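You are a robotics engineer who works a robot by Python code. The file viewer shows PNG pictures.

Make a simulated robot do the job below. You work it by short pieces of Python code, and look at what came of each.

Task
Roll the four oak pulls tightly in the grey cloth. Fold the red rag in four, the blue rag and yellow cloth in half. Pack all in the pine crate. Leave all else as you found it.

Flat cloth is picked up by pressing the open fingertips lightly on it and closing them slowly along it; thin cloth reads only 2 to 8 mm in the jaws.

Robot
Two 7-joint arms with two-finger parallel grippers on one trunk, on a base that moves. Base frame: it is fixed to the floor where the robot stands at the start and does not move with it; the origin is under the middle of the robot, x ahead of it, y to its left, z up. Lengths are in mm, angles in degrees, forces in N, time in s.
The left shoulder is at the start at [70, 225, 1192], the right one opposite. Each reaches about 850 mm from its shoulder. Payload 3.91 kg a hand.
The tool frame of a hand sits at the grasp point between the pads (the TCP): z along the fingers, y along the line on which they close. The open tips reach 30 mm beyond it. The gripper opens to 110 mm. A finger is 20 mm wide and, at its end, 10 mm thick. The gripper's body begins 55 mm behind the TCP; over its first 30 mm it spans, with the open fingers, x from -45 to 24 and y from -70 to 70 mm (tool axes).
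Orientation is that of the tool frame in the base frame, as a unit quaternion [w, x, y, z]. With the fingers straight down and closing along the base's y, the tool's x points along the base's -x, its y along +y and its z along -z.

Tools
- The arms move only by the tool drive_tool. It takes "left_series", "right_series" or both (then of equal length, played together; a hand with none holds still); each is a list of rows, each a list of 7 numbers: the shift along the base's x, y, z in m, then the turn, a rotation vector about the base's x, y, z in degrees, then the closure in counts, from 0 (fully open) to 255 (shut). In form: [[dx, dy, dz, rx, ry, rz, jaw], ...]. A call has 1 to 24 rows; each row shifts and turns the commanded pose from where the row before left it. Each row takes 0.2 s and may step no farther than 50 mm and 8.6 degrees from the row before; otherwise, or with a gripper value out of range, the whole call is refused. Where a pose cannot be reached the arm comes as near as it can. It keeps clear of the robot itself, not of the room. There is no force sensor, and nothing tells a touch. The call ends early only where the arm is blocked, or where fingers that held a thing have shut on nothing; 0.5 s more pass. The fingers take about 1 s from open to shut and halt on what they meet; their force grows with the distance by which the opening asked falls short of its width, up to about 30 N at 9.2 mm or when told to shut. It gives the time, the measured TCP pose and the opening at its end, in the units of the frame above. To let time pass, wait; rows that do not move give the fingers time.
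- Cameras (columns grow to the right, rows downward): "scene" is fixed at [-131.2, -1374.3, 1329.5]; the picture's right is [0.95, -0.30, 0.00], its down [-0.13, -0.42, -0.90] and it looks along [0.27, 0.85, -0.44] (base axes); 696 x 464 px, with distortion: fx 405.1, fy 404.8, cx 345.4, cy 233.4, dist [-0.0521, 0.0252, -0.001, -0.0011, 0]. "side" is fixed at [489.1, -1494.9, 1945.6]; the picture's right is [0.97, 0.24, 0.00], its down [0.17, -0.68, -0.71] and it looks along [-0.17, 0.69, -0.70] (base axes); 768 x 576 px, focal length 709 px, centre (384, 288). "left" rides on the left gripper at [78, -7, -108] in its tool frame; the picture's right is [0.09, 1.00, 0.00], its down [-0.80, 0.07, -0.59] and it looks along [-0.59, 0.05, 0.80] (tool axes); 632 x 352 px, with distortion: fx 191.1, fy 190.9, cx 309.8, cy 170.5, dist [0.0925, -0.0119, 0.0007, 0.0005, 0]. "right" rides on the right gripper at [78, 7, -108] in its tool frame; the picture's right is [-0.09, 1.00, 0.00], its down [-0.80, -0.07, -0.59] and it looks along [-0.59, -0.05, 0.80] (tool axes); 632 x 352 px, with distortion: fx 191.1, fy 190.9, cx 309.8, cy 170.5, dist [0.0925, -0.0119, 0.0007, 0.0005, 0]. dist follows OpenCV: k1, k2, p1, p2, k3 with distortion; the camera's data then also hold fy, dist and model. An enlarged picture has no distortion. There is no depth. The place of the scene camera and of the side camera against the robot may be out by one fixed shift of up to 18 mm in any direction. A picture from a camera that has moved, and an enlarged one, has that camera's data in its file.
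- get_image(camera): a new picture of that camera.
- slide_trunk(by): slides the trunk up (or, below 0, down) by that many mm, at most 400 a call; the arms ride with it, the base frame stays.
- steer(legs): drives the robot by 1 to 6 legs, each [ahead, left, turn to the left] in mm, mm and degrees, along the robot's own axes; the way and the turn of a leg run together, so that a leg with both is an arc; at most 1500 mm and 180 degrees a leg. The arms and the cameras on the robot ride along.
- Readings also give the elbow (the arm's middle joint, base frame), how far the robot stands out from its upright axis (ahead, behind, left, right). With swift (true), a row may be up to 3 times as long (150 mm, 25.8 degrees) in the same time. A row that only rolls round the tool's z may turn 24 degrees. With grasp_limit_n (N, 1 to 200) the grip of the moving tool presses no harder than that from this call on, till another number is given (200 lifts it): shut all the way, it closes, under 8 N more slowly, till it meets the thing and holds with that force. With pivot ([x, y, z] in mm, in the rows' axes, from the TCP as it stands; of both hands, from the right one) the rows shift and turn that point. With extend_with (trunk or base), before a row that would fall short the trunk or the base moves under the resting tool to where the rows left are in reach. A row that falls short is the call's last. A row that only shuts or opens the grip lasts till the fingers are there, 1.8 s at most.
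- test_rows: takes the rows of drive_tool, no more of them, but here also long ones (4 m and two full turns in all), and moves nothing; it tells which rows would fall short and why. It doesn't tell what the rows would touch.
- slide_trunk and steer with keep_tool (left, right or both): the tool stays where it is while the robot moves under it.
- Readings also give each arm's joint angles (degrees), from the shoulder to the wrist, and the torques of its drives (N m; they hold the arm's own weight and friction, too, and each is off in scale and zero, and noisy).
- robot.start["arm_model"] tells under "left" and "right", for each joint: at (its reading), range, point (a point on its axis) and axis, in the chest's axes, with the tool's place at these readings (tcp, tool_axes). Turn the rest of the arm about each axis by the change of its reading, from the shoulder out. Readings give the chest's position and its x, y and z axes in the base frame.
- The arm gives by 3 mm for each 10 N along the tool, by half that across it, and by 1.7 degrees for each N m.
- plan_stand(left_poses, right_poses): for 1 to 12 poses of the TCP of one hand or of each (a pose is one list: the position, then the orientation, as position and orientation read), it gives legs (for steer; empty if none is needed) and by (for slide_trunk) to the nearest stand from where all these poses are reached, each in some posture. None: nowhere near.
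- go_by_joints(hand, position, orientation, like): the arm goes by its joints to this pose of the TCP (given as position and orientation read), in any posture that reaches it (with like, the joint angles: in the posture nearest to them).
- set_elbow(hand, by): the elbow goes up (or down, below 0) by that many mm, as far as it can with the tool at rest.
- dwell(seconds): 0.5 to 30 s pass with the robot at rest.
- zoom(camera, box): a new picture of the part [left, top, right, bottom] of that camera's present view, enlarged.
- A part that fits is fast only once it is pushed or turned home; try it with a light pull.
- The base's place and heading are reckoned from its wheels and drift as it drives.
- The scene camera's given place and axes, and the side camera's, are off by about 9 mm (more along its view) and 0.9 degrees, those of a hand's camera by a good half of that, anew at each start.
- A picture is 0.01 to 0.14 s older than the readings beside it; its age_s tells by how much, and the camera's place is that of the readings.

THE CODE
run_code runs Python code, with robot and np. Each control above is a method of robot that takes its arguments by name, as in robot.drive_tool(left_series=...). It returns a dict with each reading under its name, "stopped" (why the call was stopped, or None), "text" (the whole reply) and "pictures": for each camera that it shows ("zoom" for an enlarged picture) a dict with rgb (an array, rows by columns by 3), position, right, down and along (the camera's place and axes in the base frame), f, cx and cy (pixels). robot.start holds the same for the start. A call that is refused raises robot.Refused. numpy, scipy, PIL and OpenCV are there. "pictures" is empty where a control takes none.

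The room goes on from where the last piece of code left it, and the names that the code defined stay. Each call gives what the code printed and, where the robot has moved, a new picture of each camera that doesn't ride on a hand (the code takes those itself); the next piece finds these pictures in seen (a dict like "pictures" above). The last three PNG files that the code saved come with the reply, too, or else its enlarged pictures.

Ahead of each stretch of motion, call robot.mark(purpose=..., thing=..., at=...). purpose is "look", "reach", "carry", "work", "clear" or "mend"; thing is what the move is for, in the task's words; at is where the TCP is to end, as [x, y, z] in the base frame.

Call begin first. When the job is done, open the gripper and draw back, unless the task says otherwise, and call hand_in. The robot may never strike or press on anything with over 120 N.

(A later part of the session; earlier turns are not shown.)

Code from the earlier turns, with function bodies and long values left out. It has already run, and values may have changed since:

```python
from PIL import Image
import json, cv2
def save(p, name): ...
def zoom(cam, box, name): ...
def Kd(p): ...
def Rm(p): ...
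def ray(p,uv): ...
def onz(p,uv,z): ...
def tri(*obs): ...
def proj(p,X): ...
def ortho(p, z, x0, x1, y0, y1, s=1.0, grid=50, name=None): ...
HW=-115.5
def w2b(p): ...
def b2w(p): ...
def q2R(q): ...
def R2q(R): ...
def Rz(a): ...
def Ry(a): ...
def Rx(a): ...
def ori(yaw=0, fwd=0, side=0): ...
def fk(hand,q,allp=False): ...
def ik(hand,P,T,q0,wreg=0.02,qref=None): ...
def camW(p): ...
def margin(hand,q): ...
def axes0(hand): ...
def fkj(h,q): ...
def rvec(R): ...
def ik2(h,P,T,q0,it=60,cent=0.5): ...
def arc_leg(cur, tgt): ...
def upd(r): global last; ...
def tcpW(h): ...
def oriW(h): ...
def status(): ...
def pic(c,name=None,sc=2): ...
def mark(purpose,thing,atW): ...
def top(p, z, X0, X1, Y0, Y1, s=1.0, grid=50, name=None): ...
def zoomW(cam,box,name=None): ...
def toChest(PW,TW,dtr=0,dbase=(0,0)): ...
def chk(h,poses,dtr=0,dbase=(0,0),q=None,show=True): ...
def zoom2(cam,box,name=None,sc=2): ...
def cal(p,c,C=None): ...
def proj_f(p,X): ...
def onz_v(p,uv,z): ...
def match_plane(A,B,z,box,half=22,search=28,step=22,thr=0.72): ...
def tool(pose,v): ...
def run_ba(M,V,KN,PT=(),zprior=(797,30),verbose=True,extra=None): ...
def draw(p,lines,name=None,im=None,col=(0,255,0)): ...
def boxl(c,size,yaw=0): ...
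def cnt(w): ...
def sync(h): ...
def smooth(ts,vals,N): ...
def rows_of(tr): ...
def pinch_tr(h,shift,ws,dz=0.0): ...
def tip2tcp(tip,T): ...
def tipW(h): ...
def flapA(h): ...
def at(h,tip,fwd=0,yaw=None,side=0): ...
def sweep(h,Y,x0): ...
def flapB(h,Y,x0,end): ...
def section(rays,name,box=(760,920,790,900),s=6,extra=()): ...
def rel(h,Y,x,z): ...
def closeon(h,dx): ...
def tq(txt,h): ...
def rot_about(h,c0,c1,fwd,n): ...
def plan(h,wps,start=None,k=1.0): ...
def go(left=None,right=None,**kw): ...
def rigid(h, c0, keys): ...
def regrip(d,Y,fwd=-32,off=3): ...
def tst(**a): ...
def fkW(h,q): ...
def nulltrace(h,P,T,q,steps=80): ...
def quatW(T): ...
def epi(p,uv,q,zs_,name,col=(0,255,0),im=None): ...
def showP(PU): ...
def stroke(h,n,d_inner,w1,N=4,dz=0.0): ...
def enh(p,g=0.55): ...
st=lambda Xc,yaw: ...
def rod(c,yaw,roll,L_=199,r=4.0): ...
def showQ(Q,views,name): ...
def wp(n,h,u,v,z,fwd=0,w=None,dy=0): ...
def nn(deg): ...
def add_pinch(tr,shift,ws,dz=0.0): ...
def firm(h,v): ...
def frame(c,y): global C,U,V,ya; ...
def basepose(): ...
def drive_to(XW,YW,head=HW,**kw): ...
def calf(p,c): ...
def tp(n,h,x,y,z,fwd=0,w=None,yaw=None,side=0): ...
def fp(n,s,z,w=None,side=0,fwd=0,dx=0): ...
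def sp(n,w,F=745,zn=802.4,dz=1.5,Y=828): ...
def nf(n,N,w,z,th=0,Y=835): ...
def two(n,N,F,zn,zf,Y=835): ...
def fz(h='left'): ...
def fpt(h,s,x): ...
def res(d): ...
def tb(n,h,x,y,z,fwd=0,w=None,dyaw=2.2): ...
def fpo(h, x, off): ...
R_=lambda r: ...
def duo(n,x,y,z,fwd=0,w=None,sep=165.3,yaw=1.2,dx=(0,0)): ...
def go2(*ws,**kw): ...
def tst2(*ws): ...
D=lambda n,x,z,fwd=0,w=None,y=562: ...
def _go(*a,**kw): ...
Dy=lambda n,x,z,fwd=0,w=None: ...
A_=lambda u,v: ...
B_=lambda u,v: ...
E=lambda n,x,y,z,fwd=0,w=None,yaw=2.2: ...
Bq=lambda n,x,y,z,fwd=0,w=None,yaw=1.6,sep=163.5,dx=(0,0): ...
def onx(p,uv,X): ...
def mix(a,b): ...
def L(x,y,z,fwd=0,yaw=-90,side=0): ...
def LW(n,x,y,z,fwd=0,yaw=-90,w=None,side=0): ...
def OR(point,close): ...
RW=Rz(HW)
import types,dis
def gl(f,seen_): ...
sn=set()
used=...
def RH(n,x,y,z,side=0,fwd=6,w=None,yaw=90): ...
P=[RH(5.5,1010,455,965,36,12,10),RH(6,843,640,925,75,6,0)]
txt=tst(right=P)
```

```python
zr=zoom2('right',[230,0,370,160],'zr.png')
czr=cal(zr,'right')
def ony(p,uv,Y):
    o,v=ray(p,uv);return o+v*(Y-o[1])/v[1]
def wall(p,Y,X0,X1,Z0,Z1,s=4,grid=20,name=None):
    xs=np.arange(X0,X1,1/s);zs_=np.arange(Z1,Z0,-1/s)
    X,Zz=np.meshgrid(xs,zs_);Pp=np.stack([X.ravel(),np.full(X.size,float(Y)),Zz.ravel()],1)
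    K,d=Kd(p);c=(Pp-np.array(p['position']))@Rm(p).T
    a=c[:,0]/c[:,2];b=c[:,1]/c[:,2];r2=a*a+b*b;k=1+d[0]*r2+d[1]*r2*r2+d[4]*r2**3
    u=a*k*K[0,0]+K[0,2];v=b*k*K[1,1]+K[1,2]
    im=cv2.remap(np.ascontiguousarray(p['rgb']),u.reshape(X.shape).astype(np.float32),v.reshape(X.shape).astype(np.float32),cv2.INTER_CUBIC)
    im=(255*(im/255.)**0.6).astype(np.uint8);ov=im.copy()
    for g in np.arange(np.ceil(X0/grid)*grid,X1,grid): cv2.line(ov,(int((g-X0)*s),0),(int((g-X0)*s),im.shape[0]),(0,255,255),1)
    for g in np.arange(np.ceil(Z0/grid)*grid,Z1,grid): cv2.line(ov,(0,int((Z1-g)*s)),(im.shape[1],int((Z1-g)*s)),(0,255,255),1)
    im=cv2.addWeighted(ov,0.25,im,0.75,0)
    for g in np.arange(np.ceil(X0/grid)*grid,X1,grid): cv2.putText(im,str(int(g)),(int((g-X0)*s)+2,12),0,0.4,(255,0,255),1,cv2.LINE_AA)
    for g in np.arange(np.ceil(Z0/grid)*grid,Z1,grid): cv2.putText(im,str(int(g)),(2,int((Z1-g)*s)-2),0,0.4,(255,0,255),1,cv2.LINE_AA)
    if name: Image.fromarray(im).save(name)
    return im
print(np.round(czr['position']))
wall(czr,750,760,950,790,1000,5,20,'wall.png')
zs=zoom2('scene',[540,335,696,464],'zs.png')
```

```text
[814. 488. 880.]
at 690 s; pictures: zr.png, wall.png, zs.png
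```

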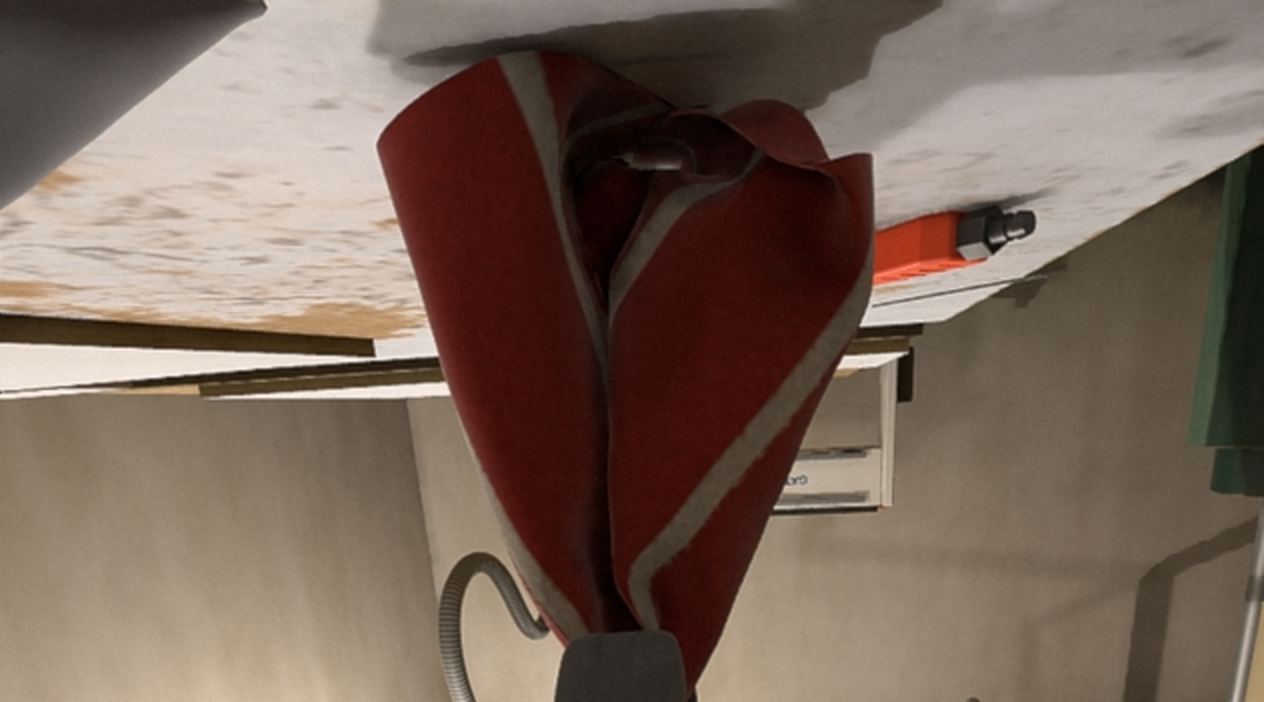

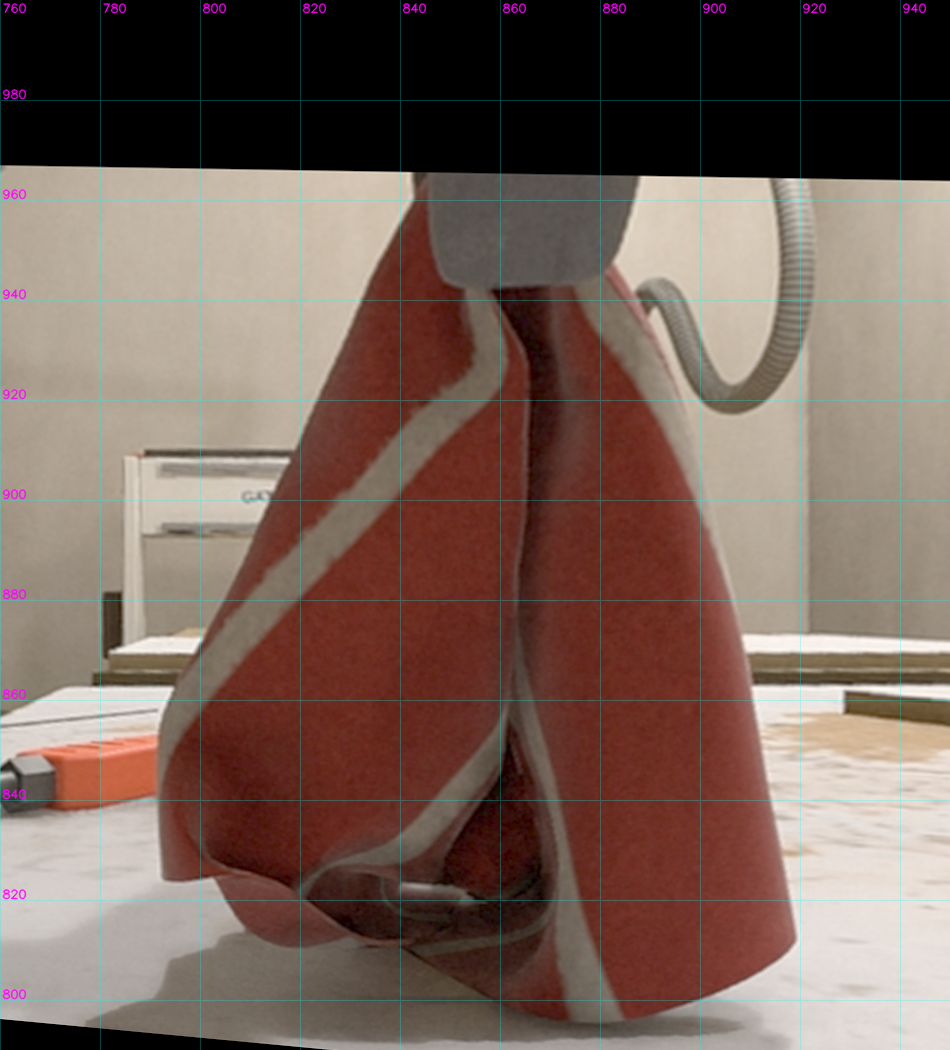

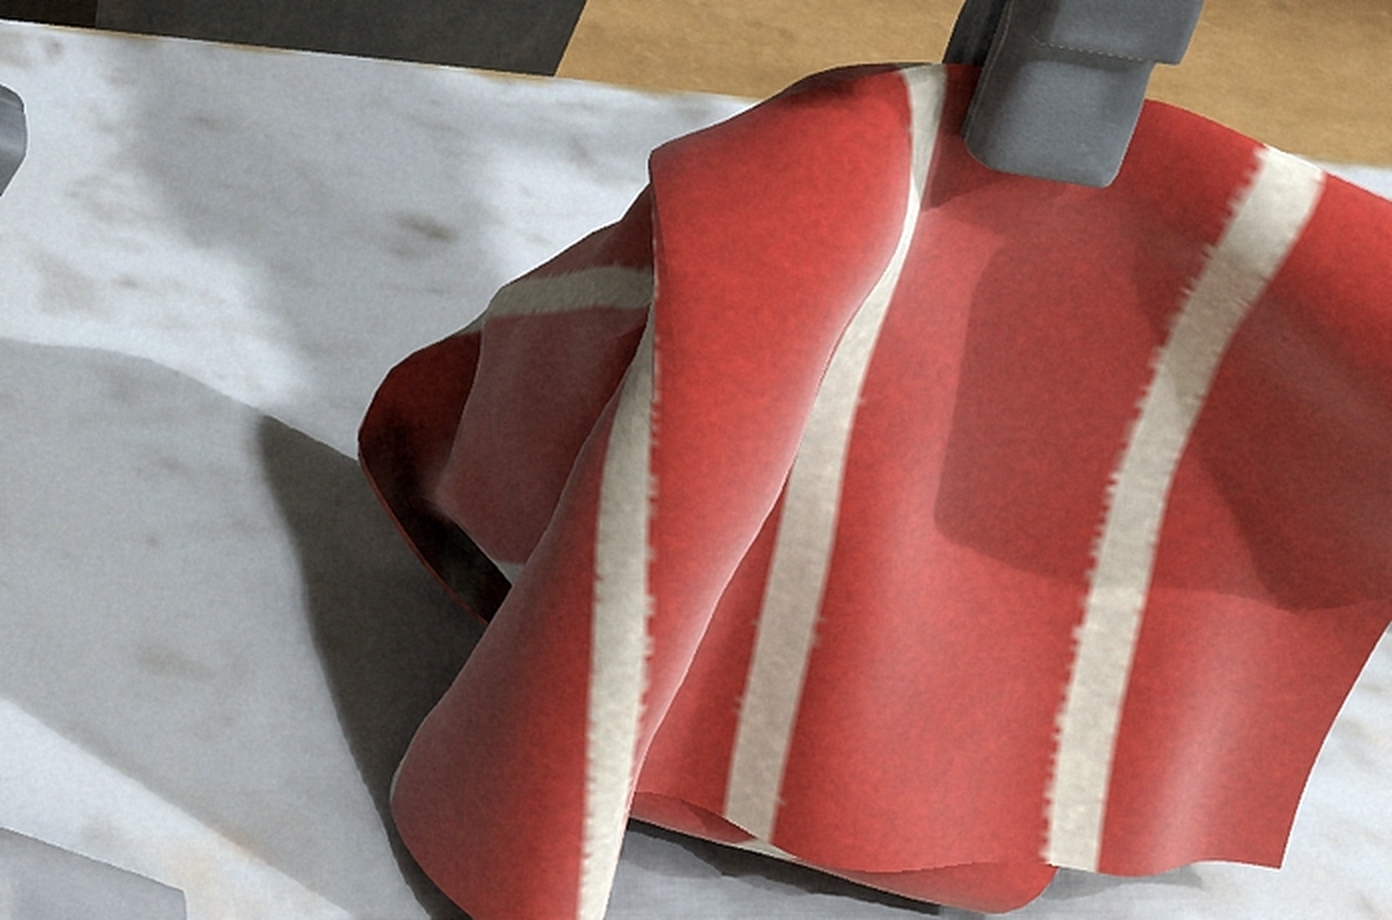

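```python
P=[RH(4,858,728,872,60,6,0)]
P2=[RH(3,867,800,833,60,6,0)]
P3=[RH(3,867,815,880,72,6,0),RH(4,864,817,948,90,6,0)]
print(tst(right=P+P2+P3))
go(right=P)
zr=zoom2('right',[210,0,400,190],'zr.png');czr=cal(zr,'right');print(np.round(czr['position']))
wall(czr,770,770,950,790,960,5,20,'wall.png')
zs=zoom2('scene',[500,335,696,464],'zs.png')
```

```text
every row is in reach
right t 691.6 [855.  703.1 886.9] off [ 0.1  0.9 -0. ] rot [-0.   0.   0.1] w 0.0 q [46, 12, -109, 91, 3, -16, 45] tq [14.42, -2.51, 6.2, 9.36, 1.59, 0.63, 0.01]
[829. 569. 868.]
at 692 s; pictures: scene, side, zr.png, wall.png, zs.png
```

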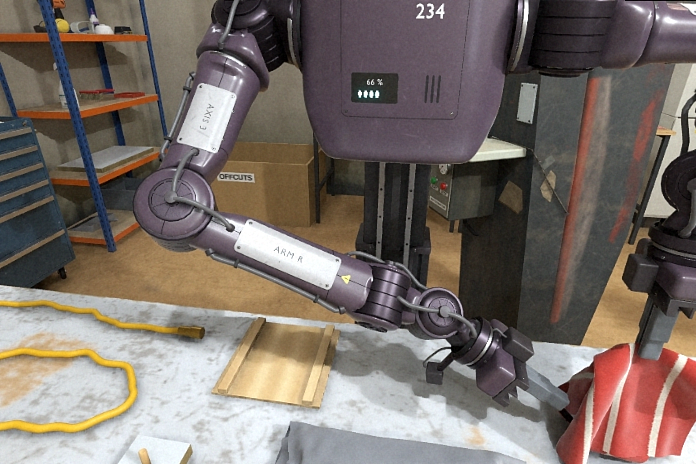

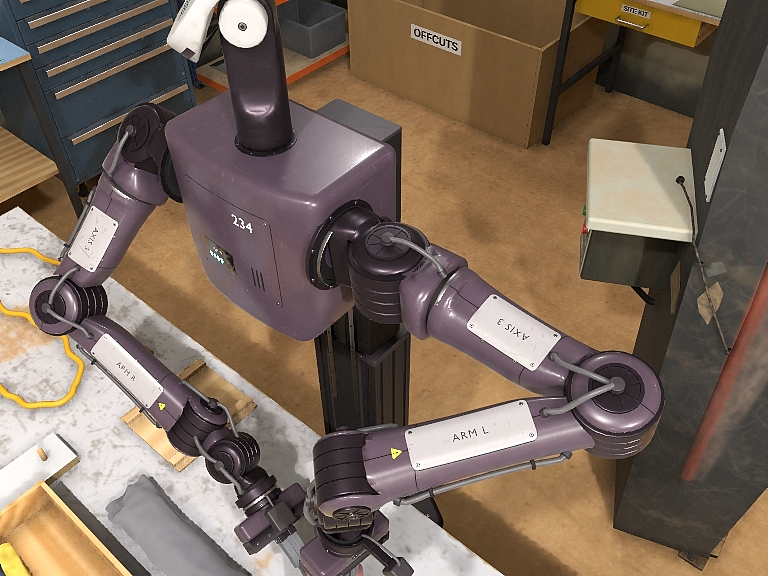

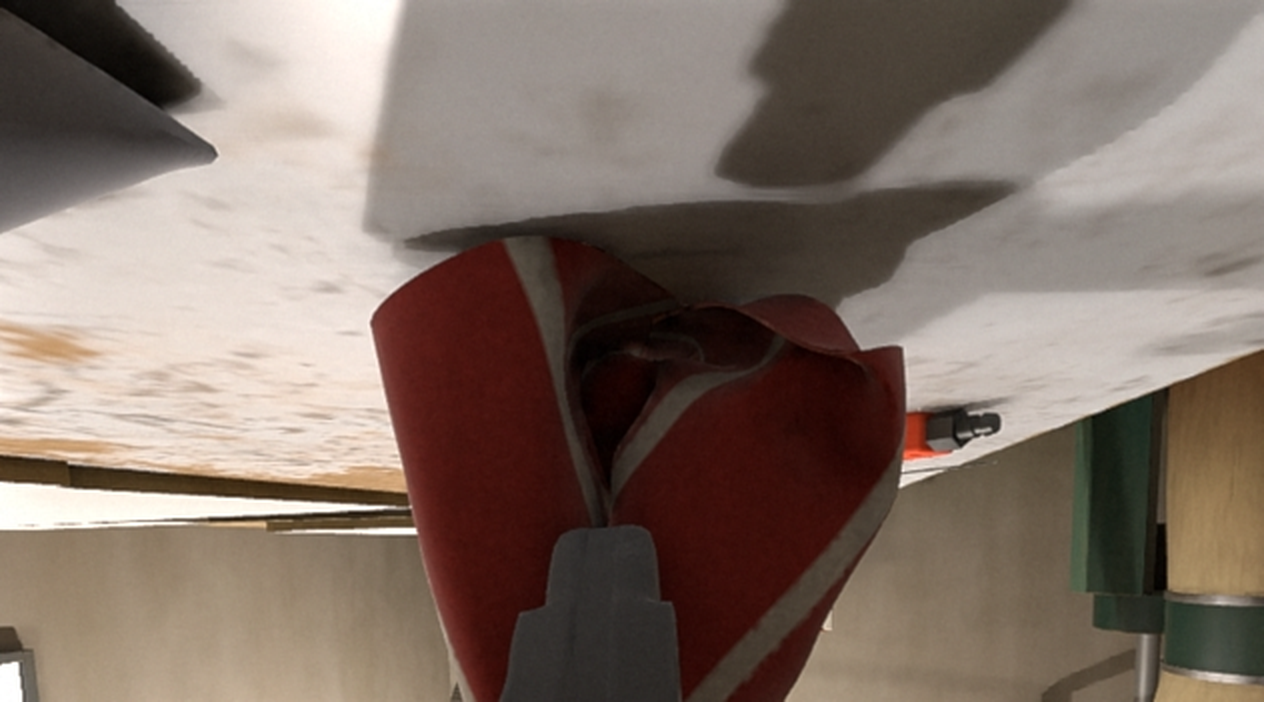

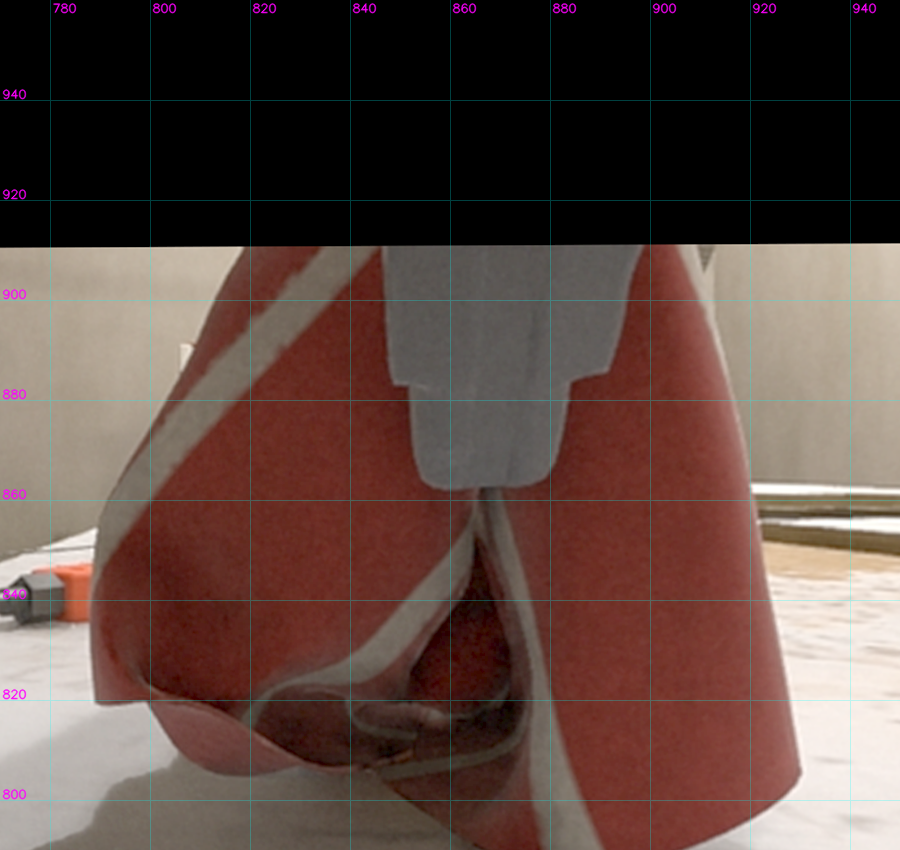

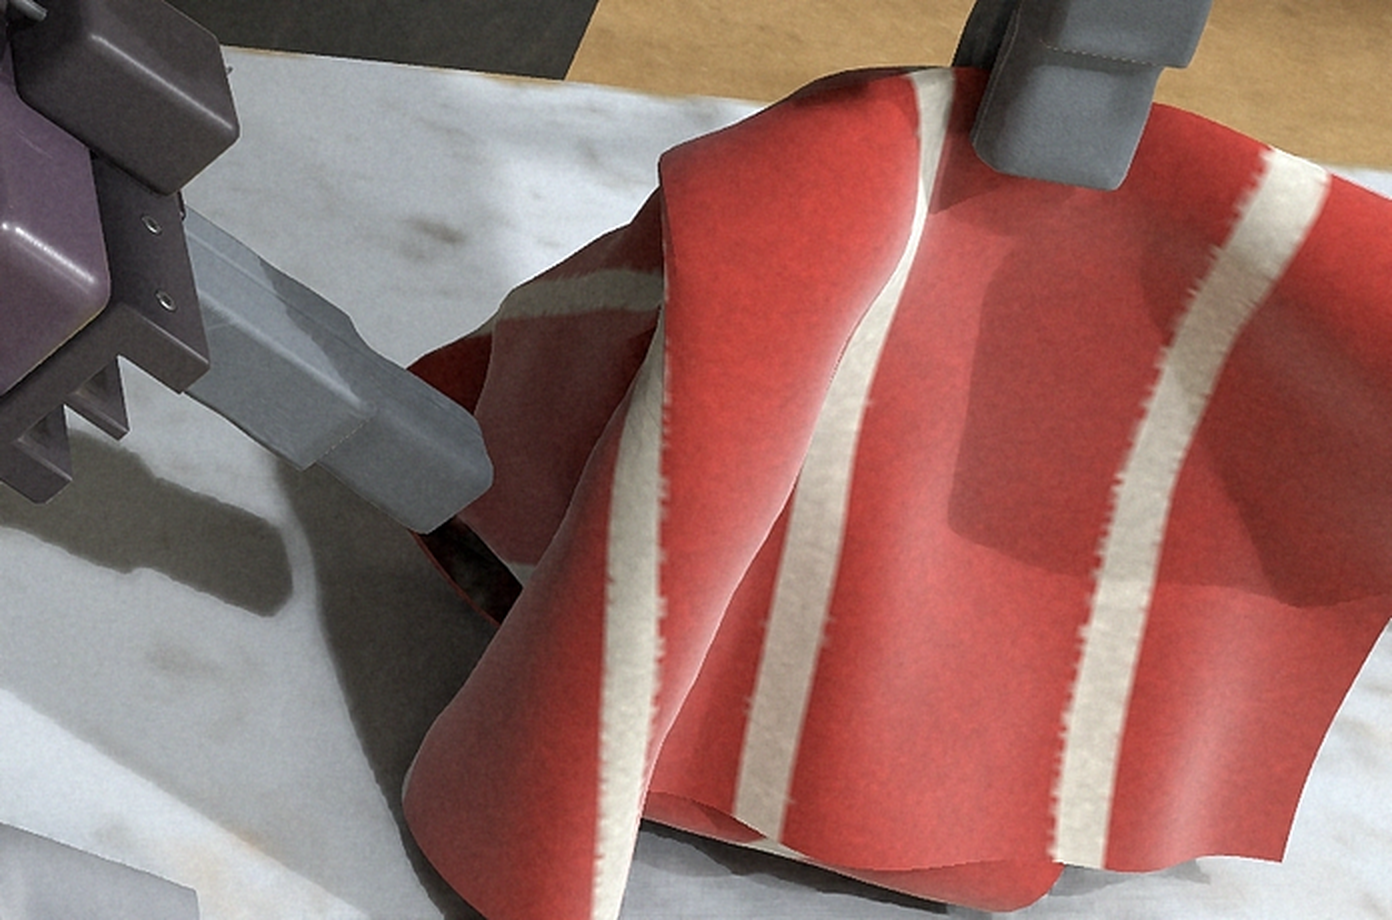

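```python
go(right=[RH(2.2,860,752,848,60,6,0),RH(2.3,863.5,783,836,60,6,0)])
zr=zoom2('right',[210,0,400,190],'zr.png');czr=cal(zr,'right')
wall(czr,785,780,950,790,900,6,20,'wall.png')
zs=zoom2('scene',[500,335,696,464],'zs.png')
```

```text
right t 693.1 [860.3 758.  850.4] off [-0.1  0.8 -0.5] rot [-0.   0.   0.1] w 0.0 q [41, 0, -108, 74, 3, -11, 44] tq [14.32, -4.47, 5.97, 8.98, 1.68, 0.66, -0.03]
at 693 s; pictures: scene, side, zr.png, wall.png, zs.png
```

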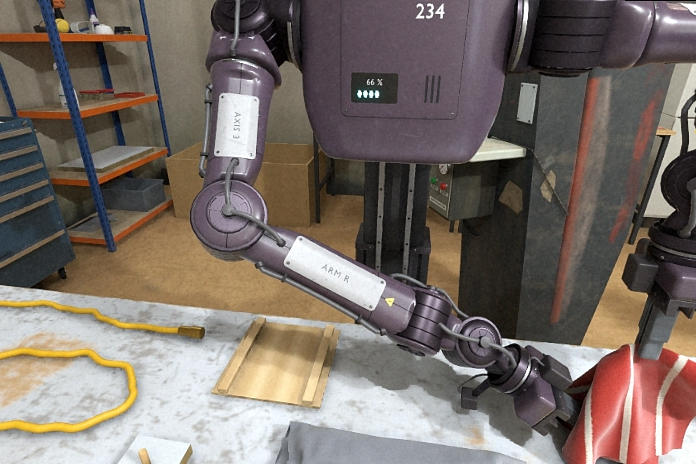

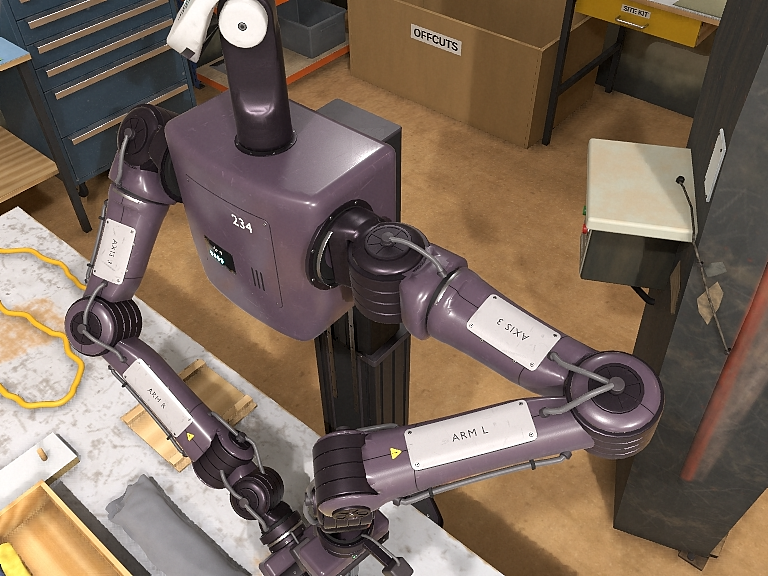

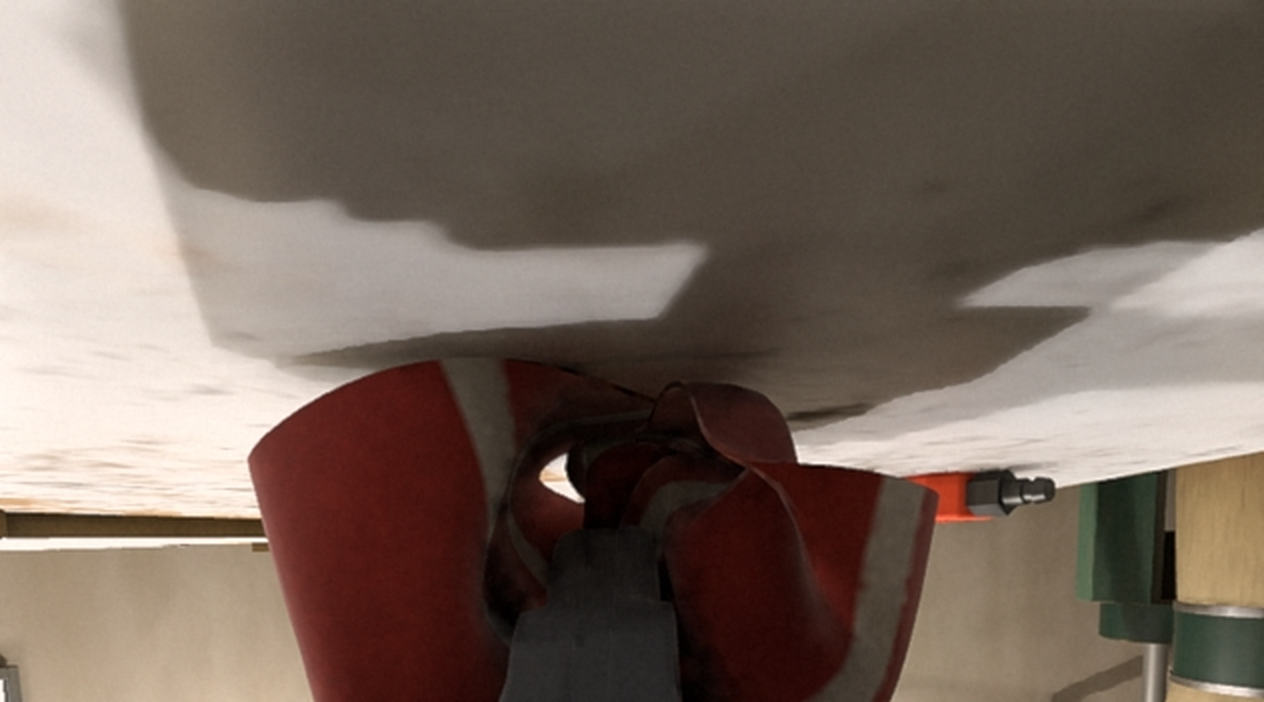

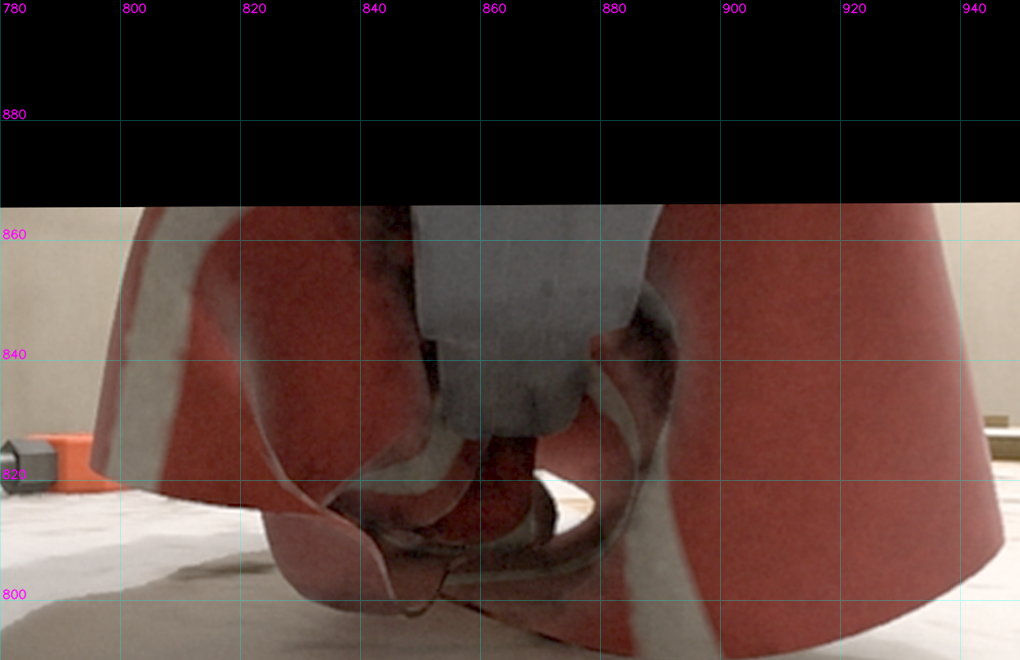

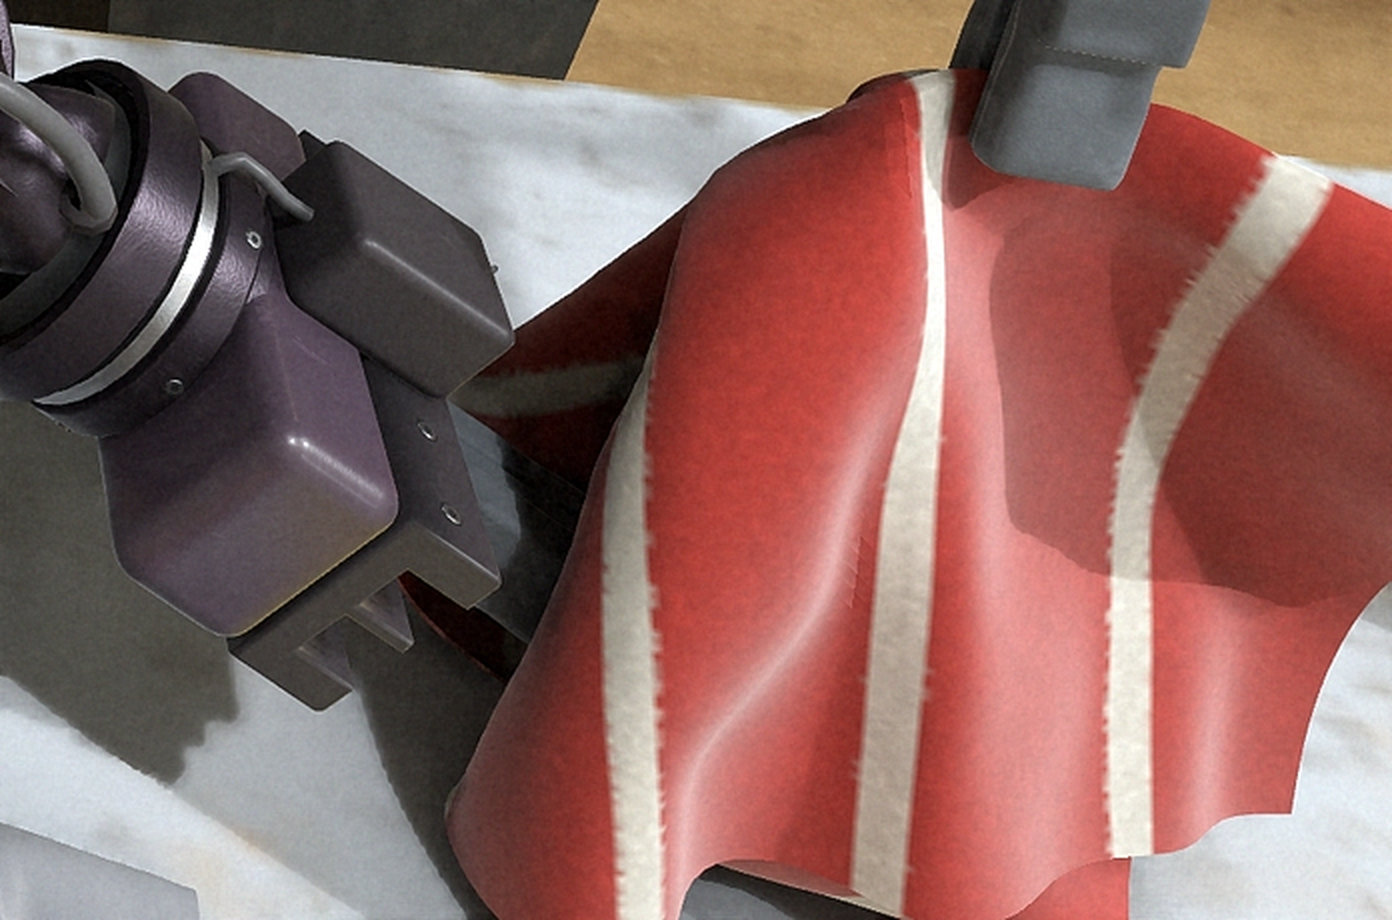

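```python
go(right=[RH(2.2,867,806,846,64,6,0),RH(3.2,867,813,895,78,6,0)])
zr=zoom2('right',[190,0,420,200],'zr.png');czr=cal(zr,'right')
wall(czr,800,780,950,790,960,5,20,'wall.png')
zs=zoom2('scene',[500,320,696,464],'zs.png')
```

```text
right t 695.0 [863.9 784.3 901.3] off [0.  0.5 0.1] rot [-0.1  0.1 -0.1] w 0.0 q [38, -1, -106, 71, 14, 3, 42] tq [13.65, -5.15, 5.57, 9.13, 1.86, 1.02, -0.03]
at 696 s; pictures: scene, side, zr.png, wall.png, zs.png
```

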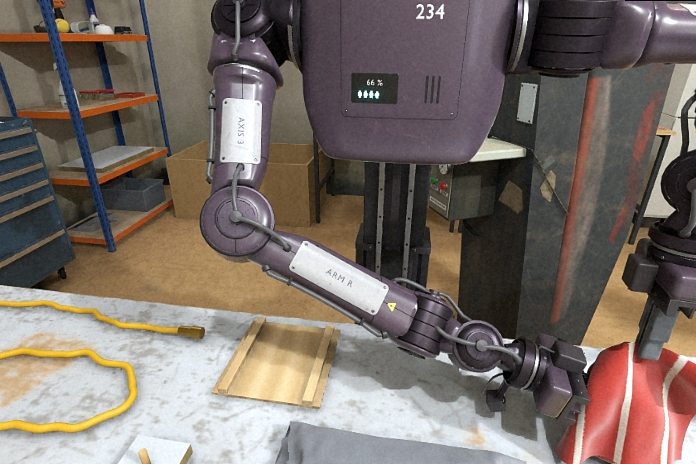

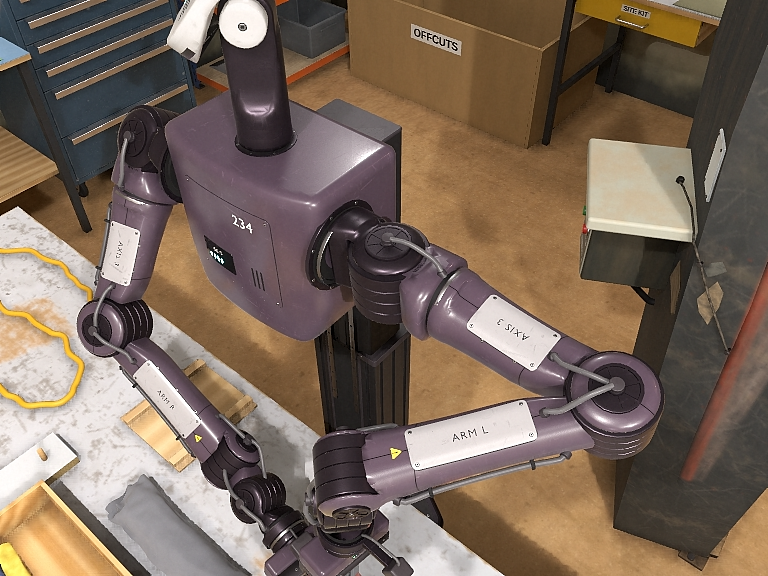

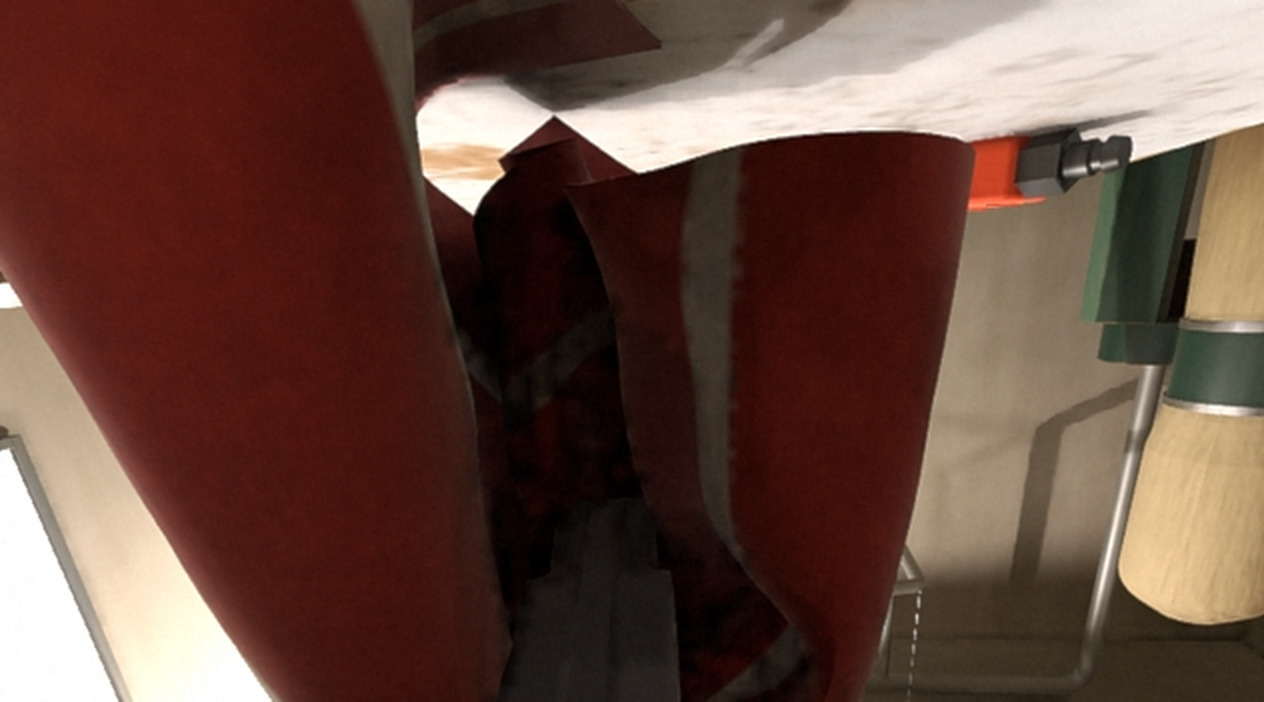

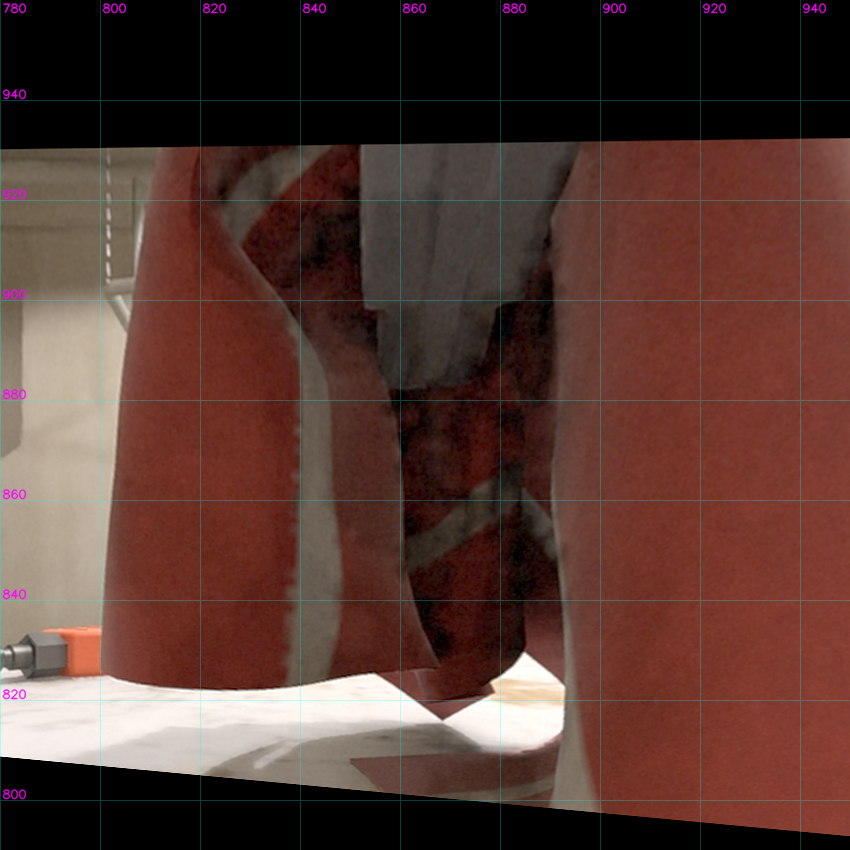

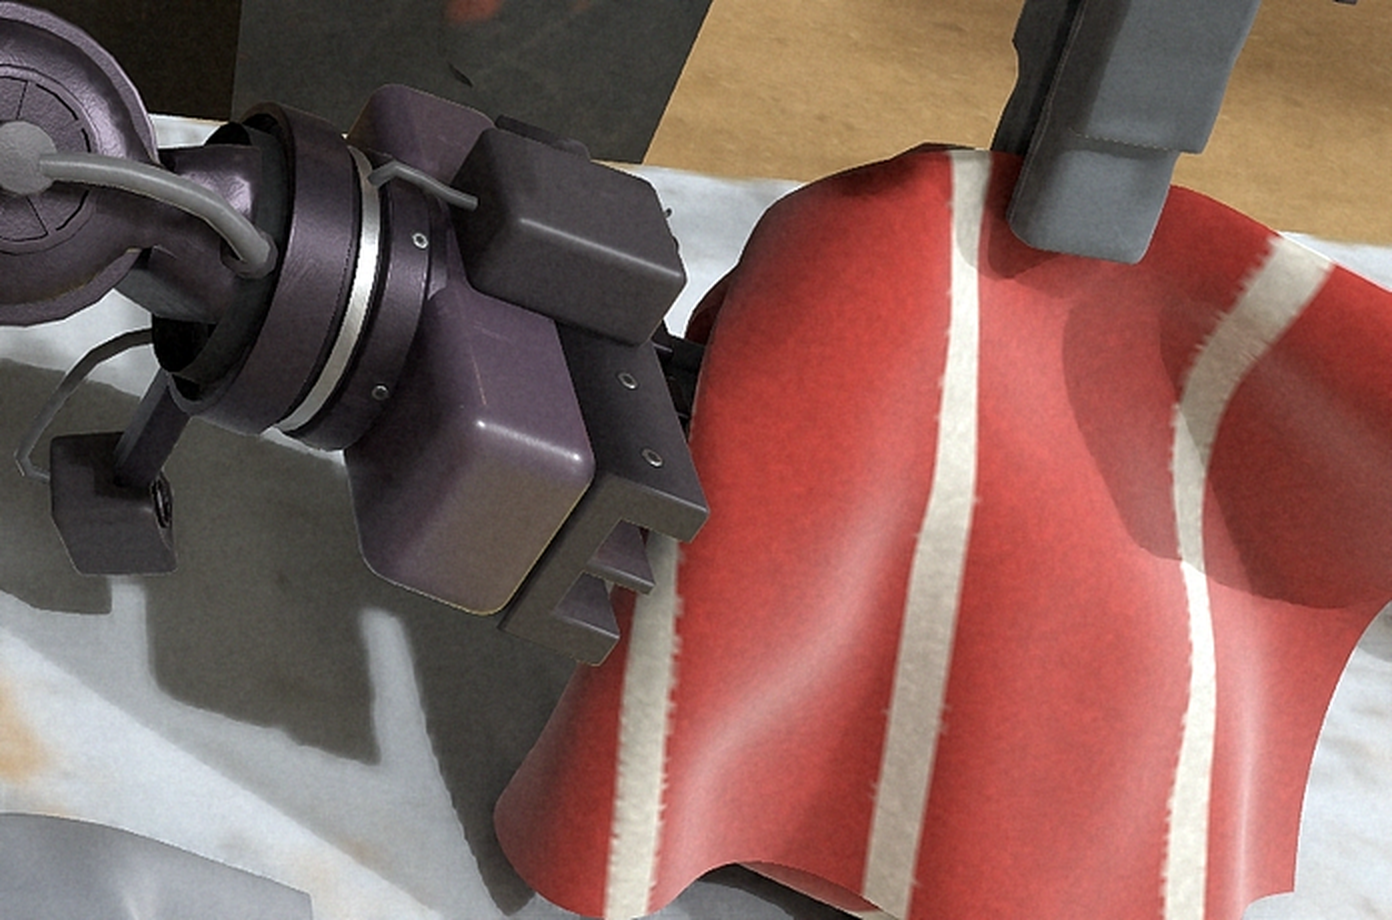

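```python
PR=[RH(2.5,868,817,935,86,6,0),RH(2.8,870,820,969,90,6,0)]
PL=[LW(2.5,865,800,983,4,-96),LW(2.8,868,800,995,4,-96)]
txt=tst(left=PL,right=PR);print(txt)
assert txt.startswith('every row')
go(left=PL,right=PR)
pr=pic('right','s_right.png')
zl=zoom2('left',[220,0,420,200],'zl.png')
zs=zoom2('scene',[500,300,696,464],'zs.png')
```

```text
every row is in reach
left t 697.5 [ 865.5  800.7 1025.4] off [-0.4  0.7  0.5] rot [-0.1 -0.2  0. ] w 2.0 q [87, 92, -98, 138, -79, -11, 37] tq [5.93, 0.6, 7.23, 0.55, 0.09, -0.14, 0.07]
right t 697.5 [866.7 791.5 968.6] off [-0.2  1.4 -0.4] rot [-0.1  0.1 -0.1] w 0.0 q [37, 0, -104, 75, 20, 9, 42] tq [13.59, -5.06, 5.91, 10.16, 1.87, 1.02, -0.08]
at 699 s; pictures: scene, side, s_right.png, zl.png, zs.png
```

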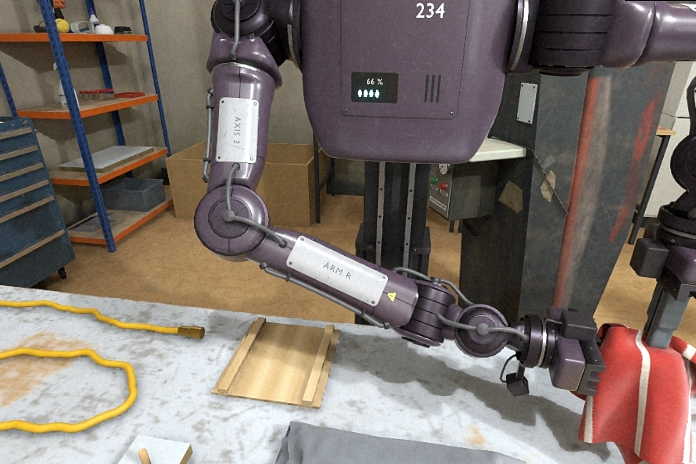

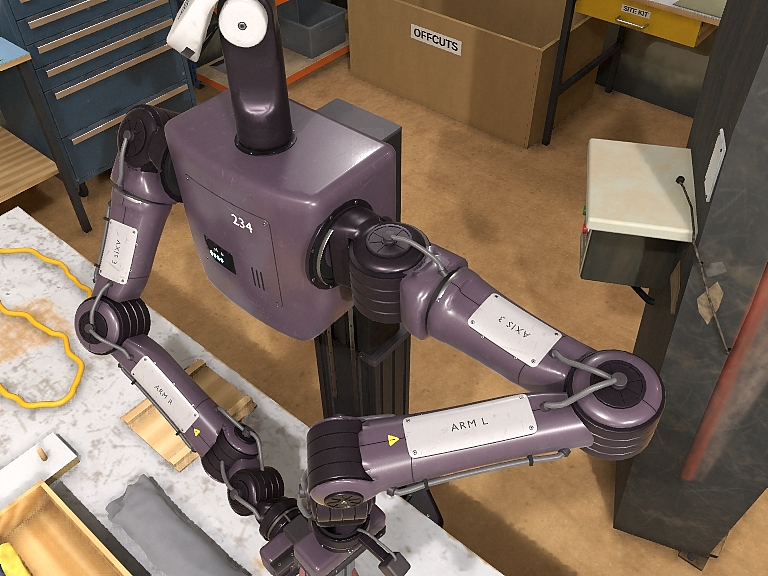

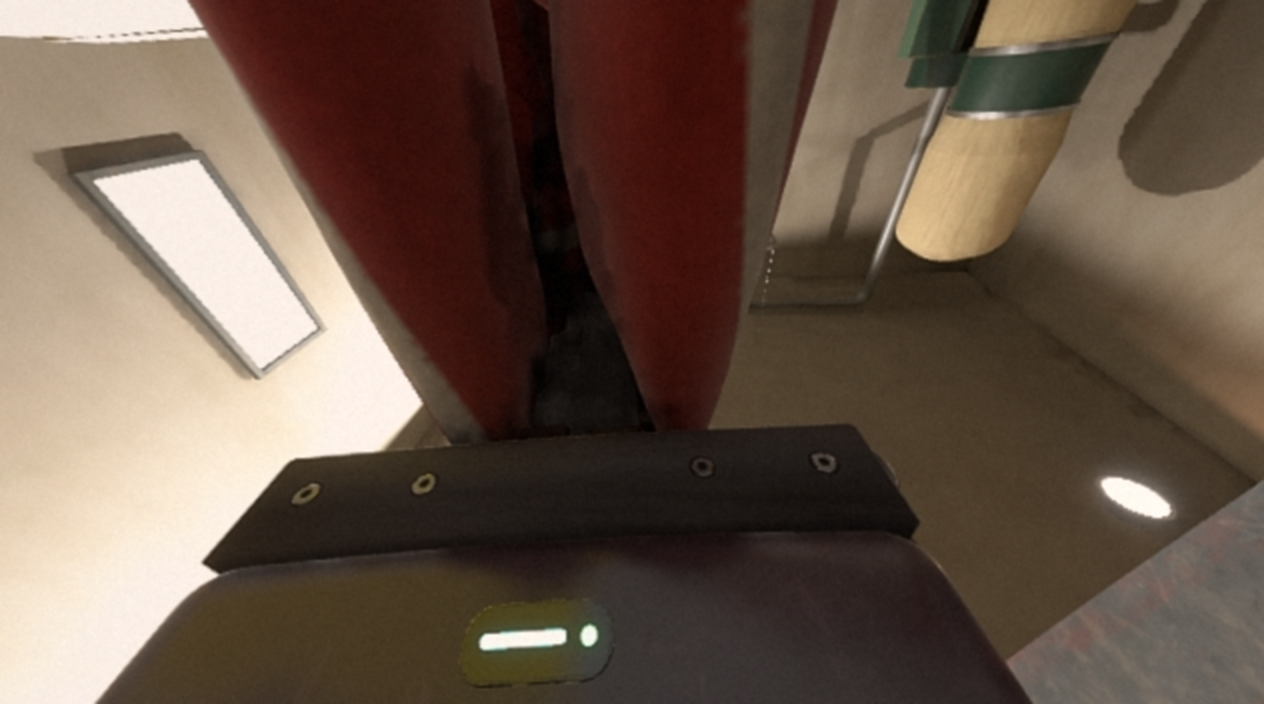

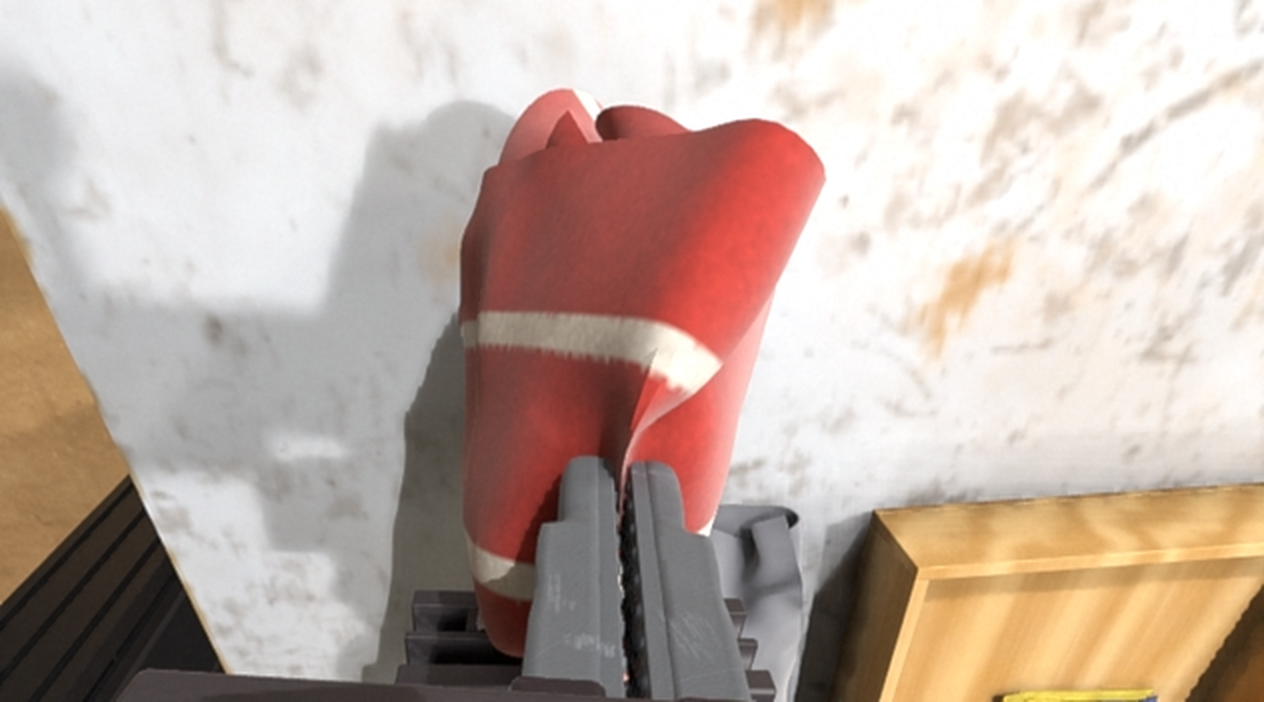

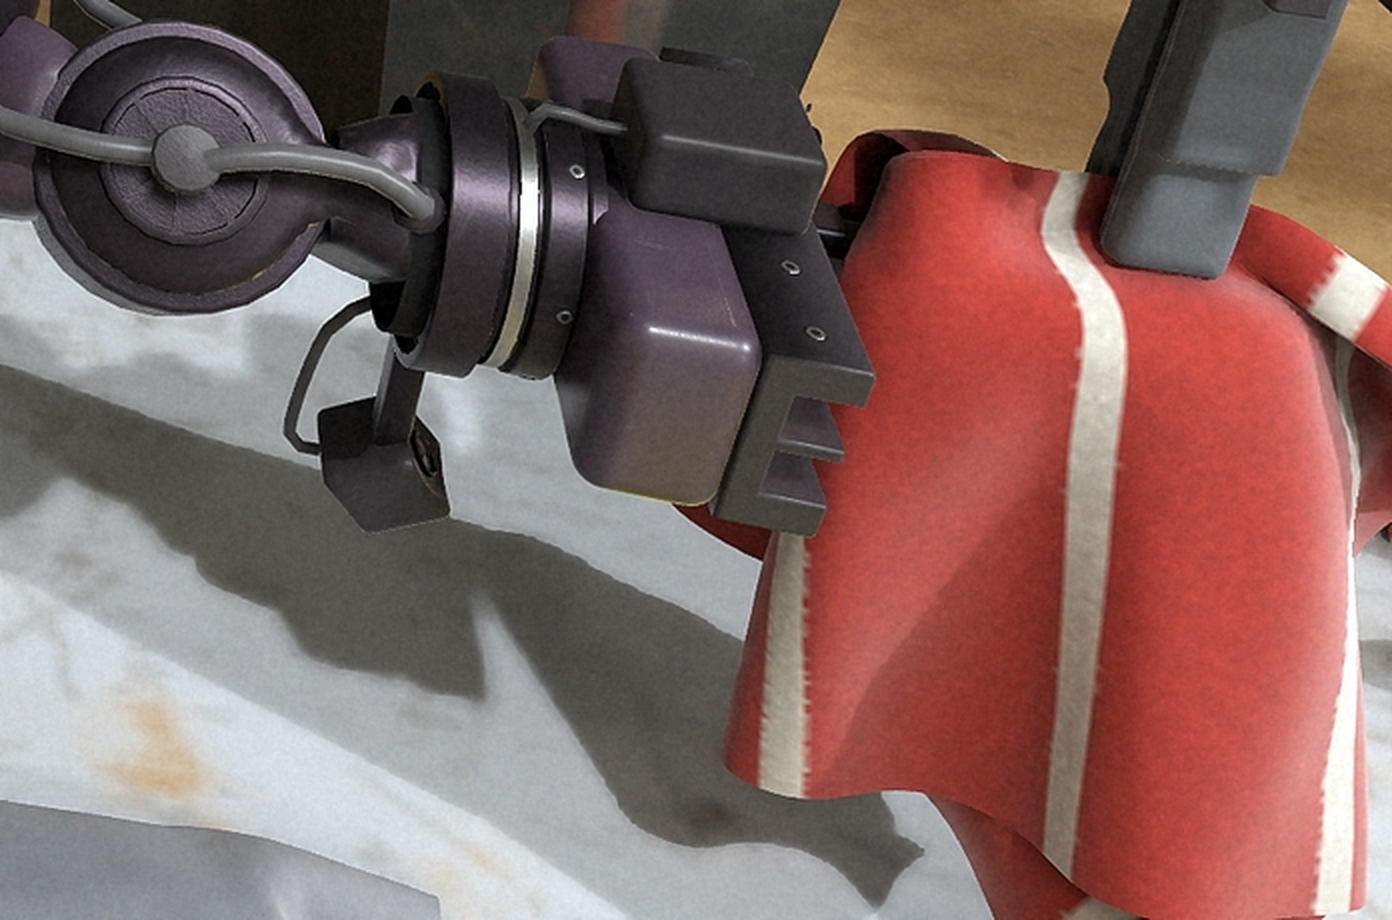

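```python
zl=zoom2('left',[270,5,360,85],'zl.png')
zs=zoom2('scene',[600,380,696,464],'zs.png')
zr=zoom2('right',[225,0,345,215]);im=(255*(zr['rgb']/255.)**0.5).astype(np.uint8)[::-1,::-1];Image.fromarray(im).save('zr.png')
```

```text
at 699 s; pictures: zl.png, zs.png, zr.png
```

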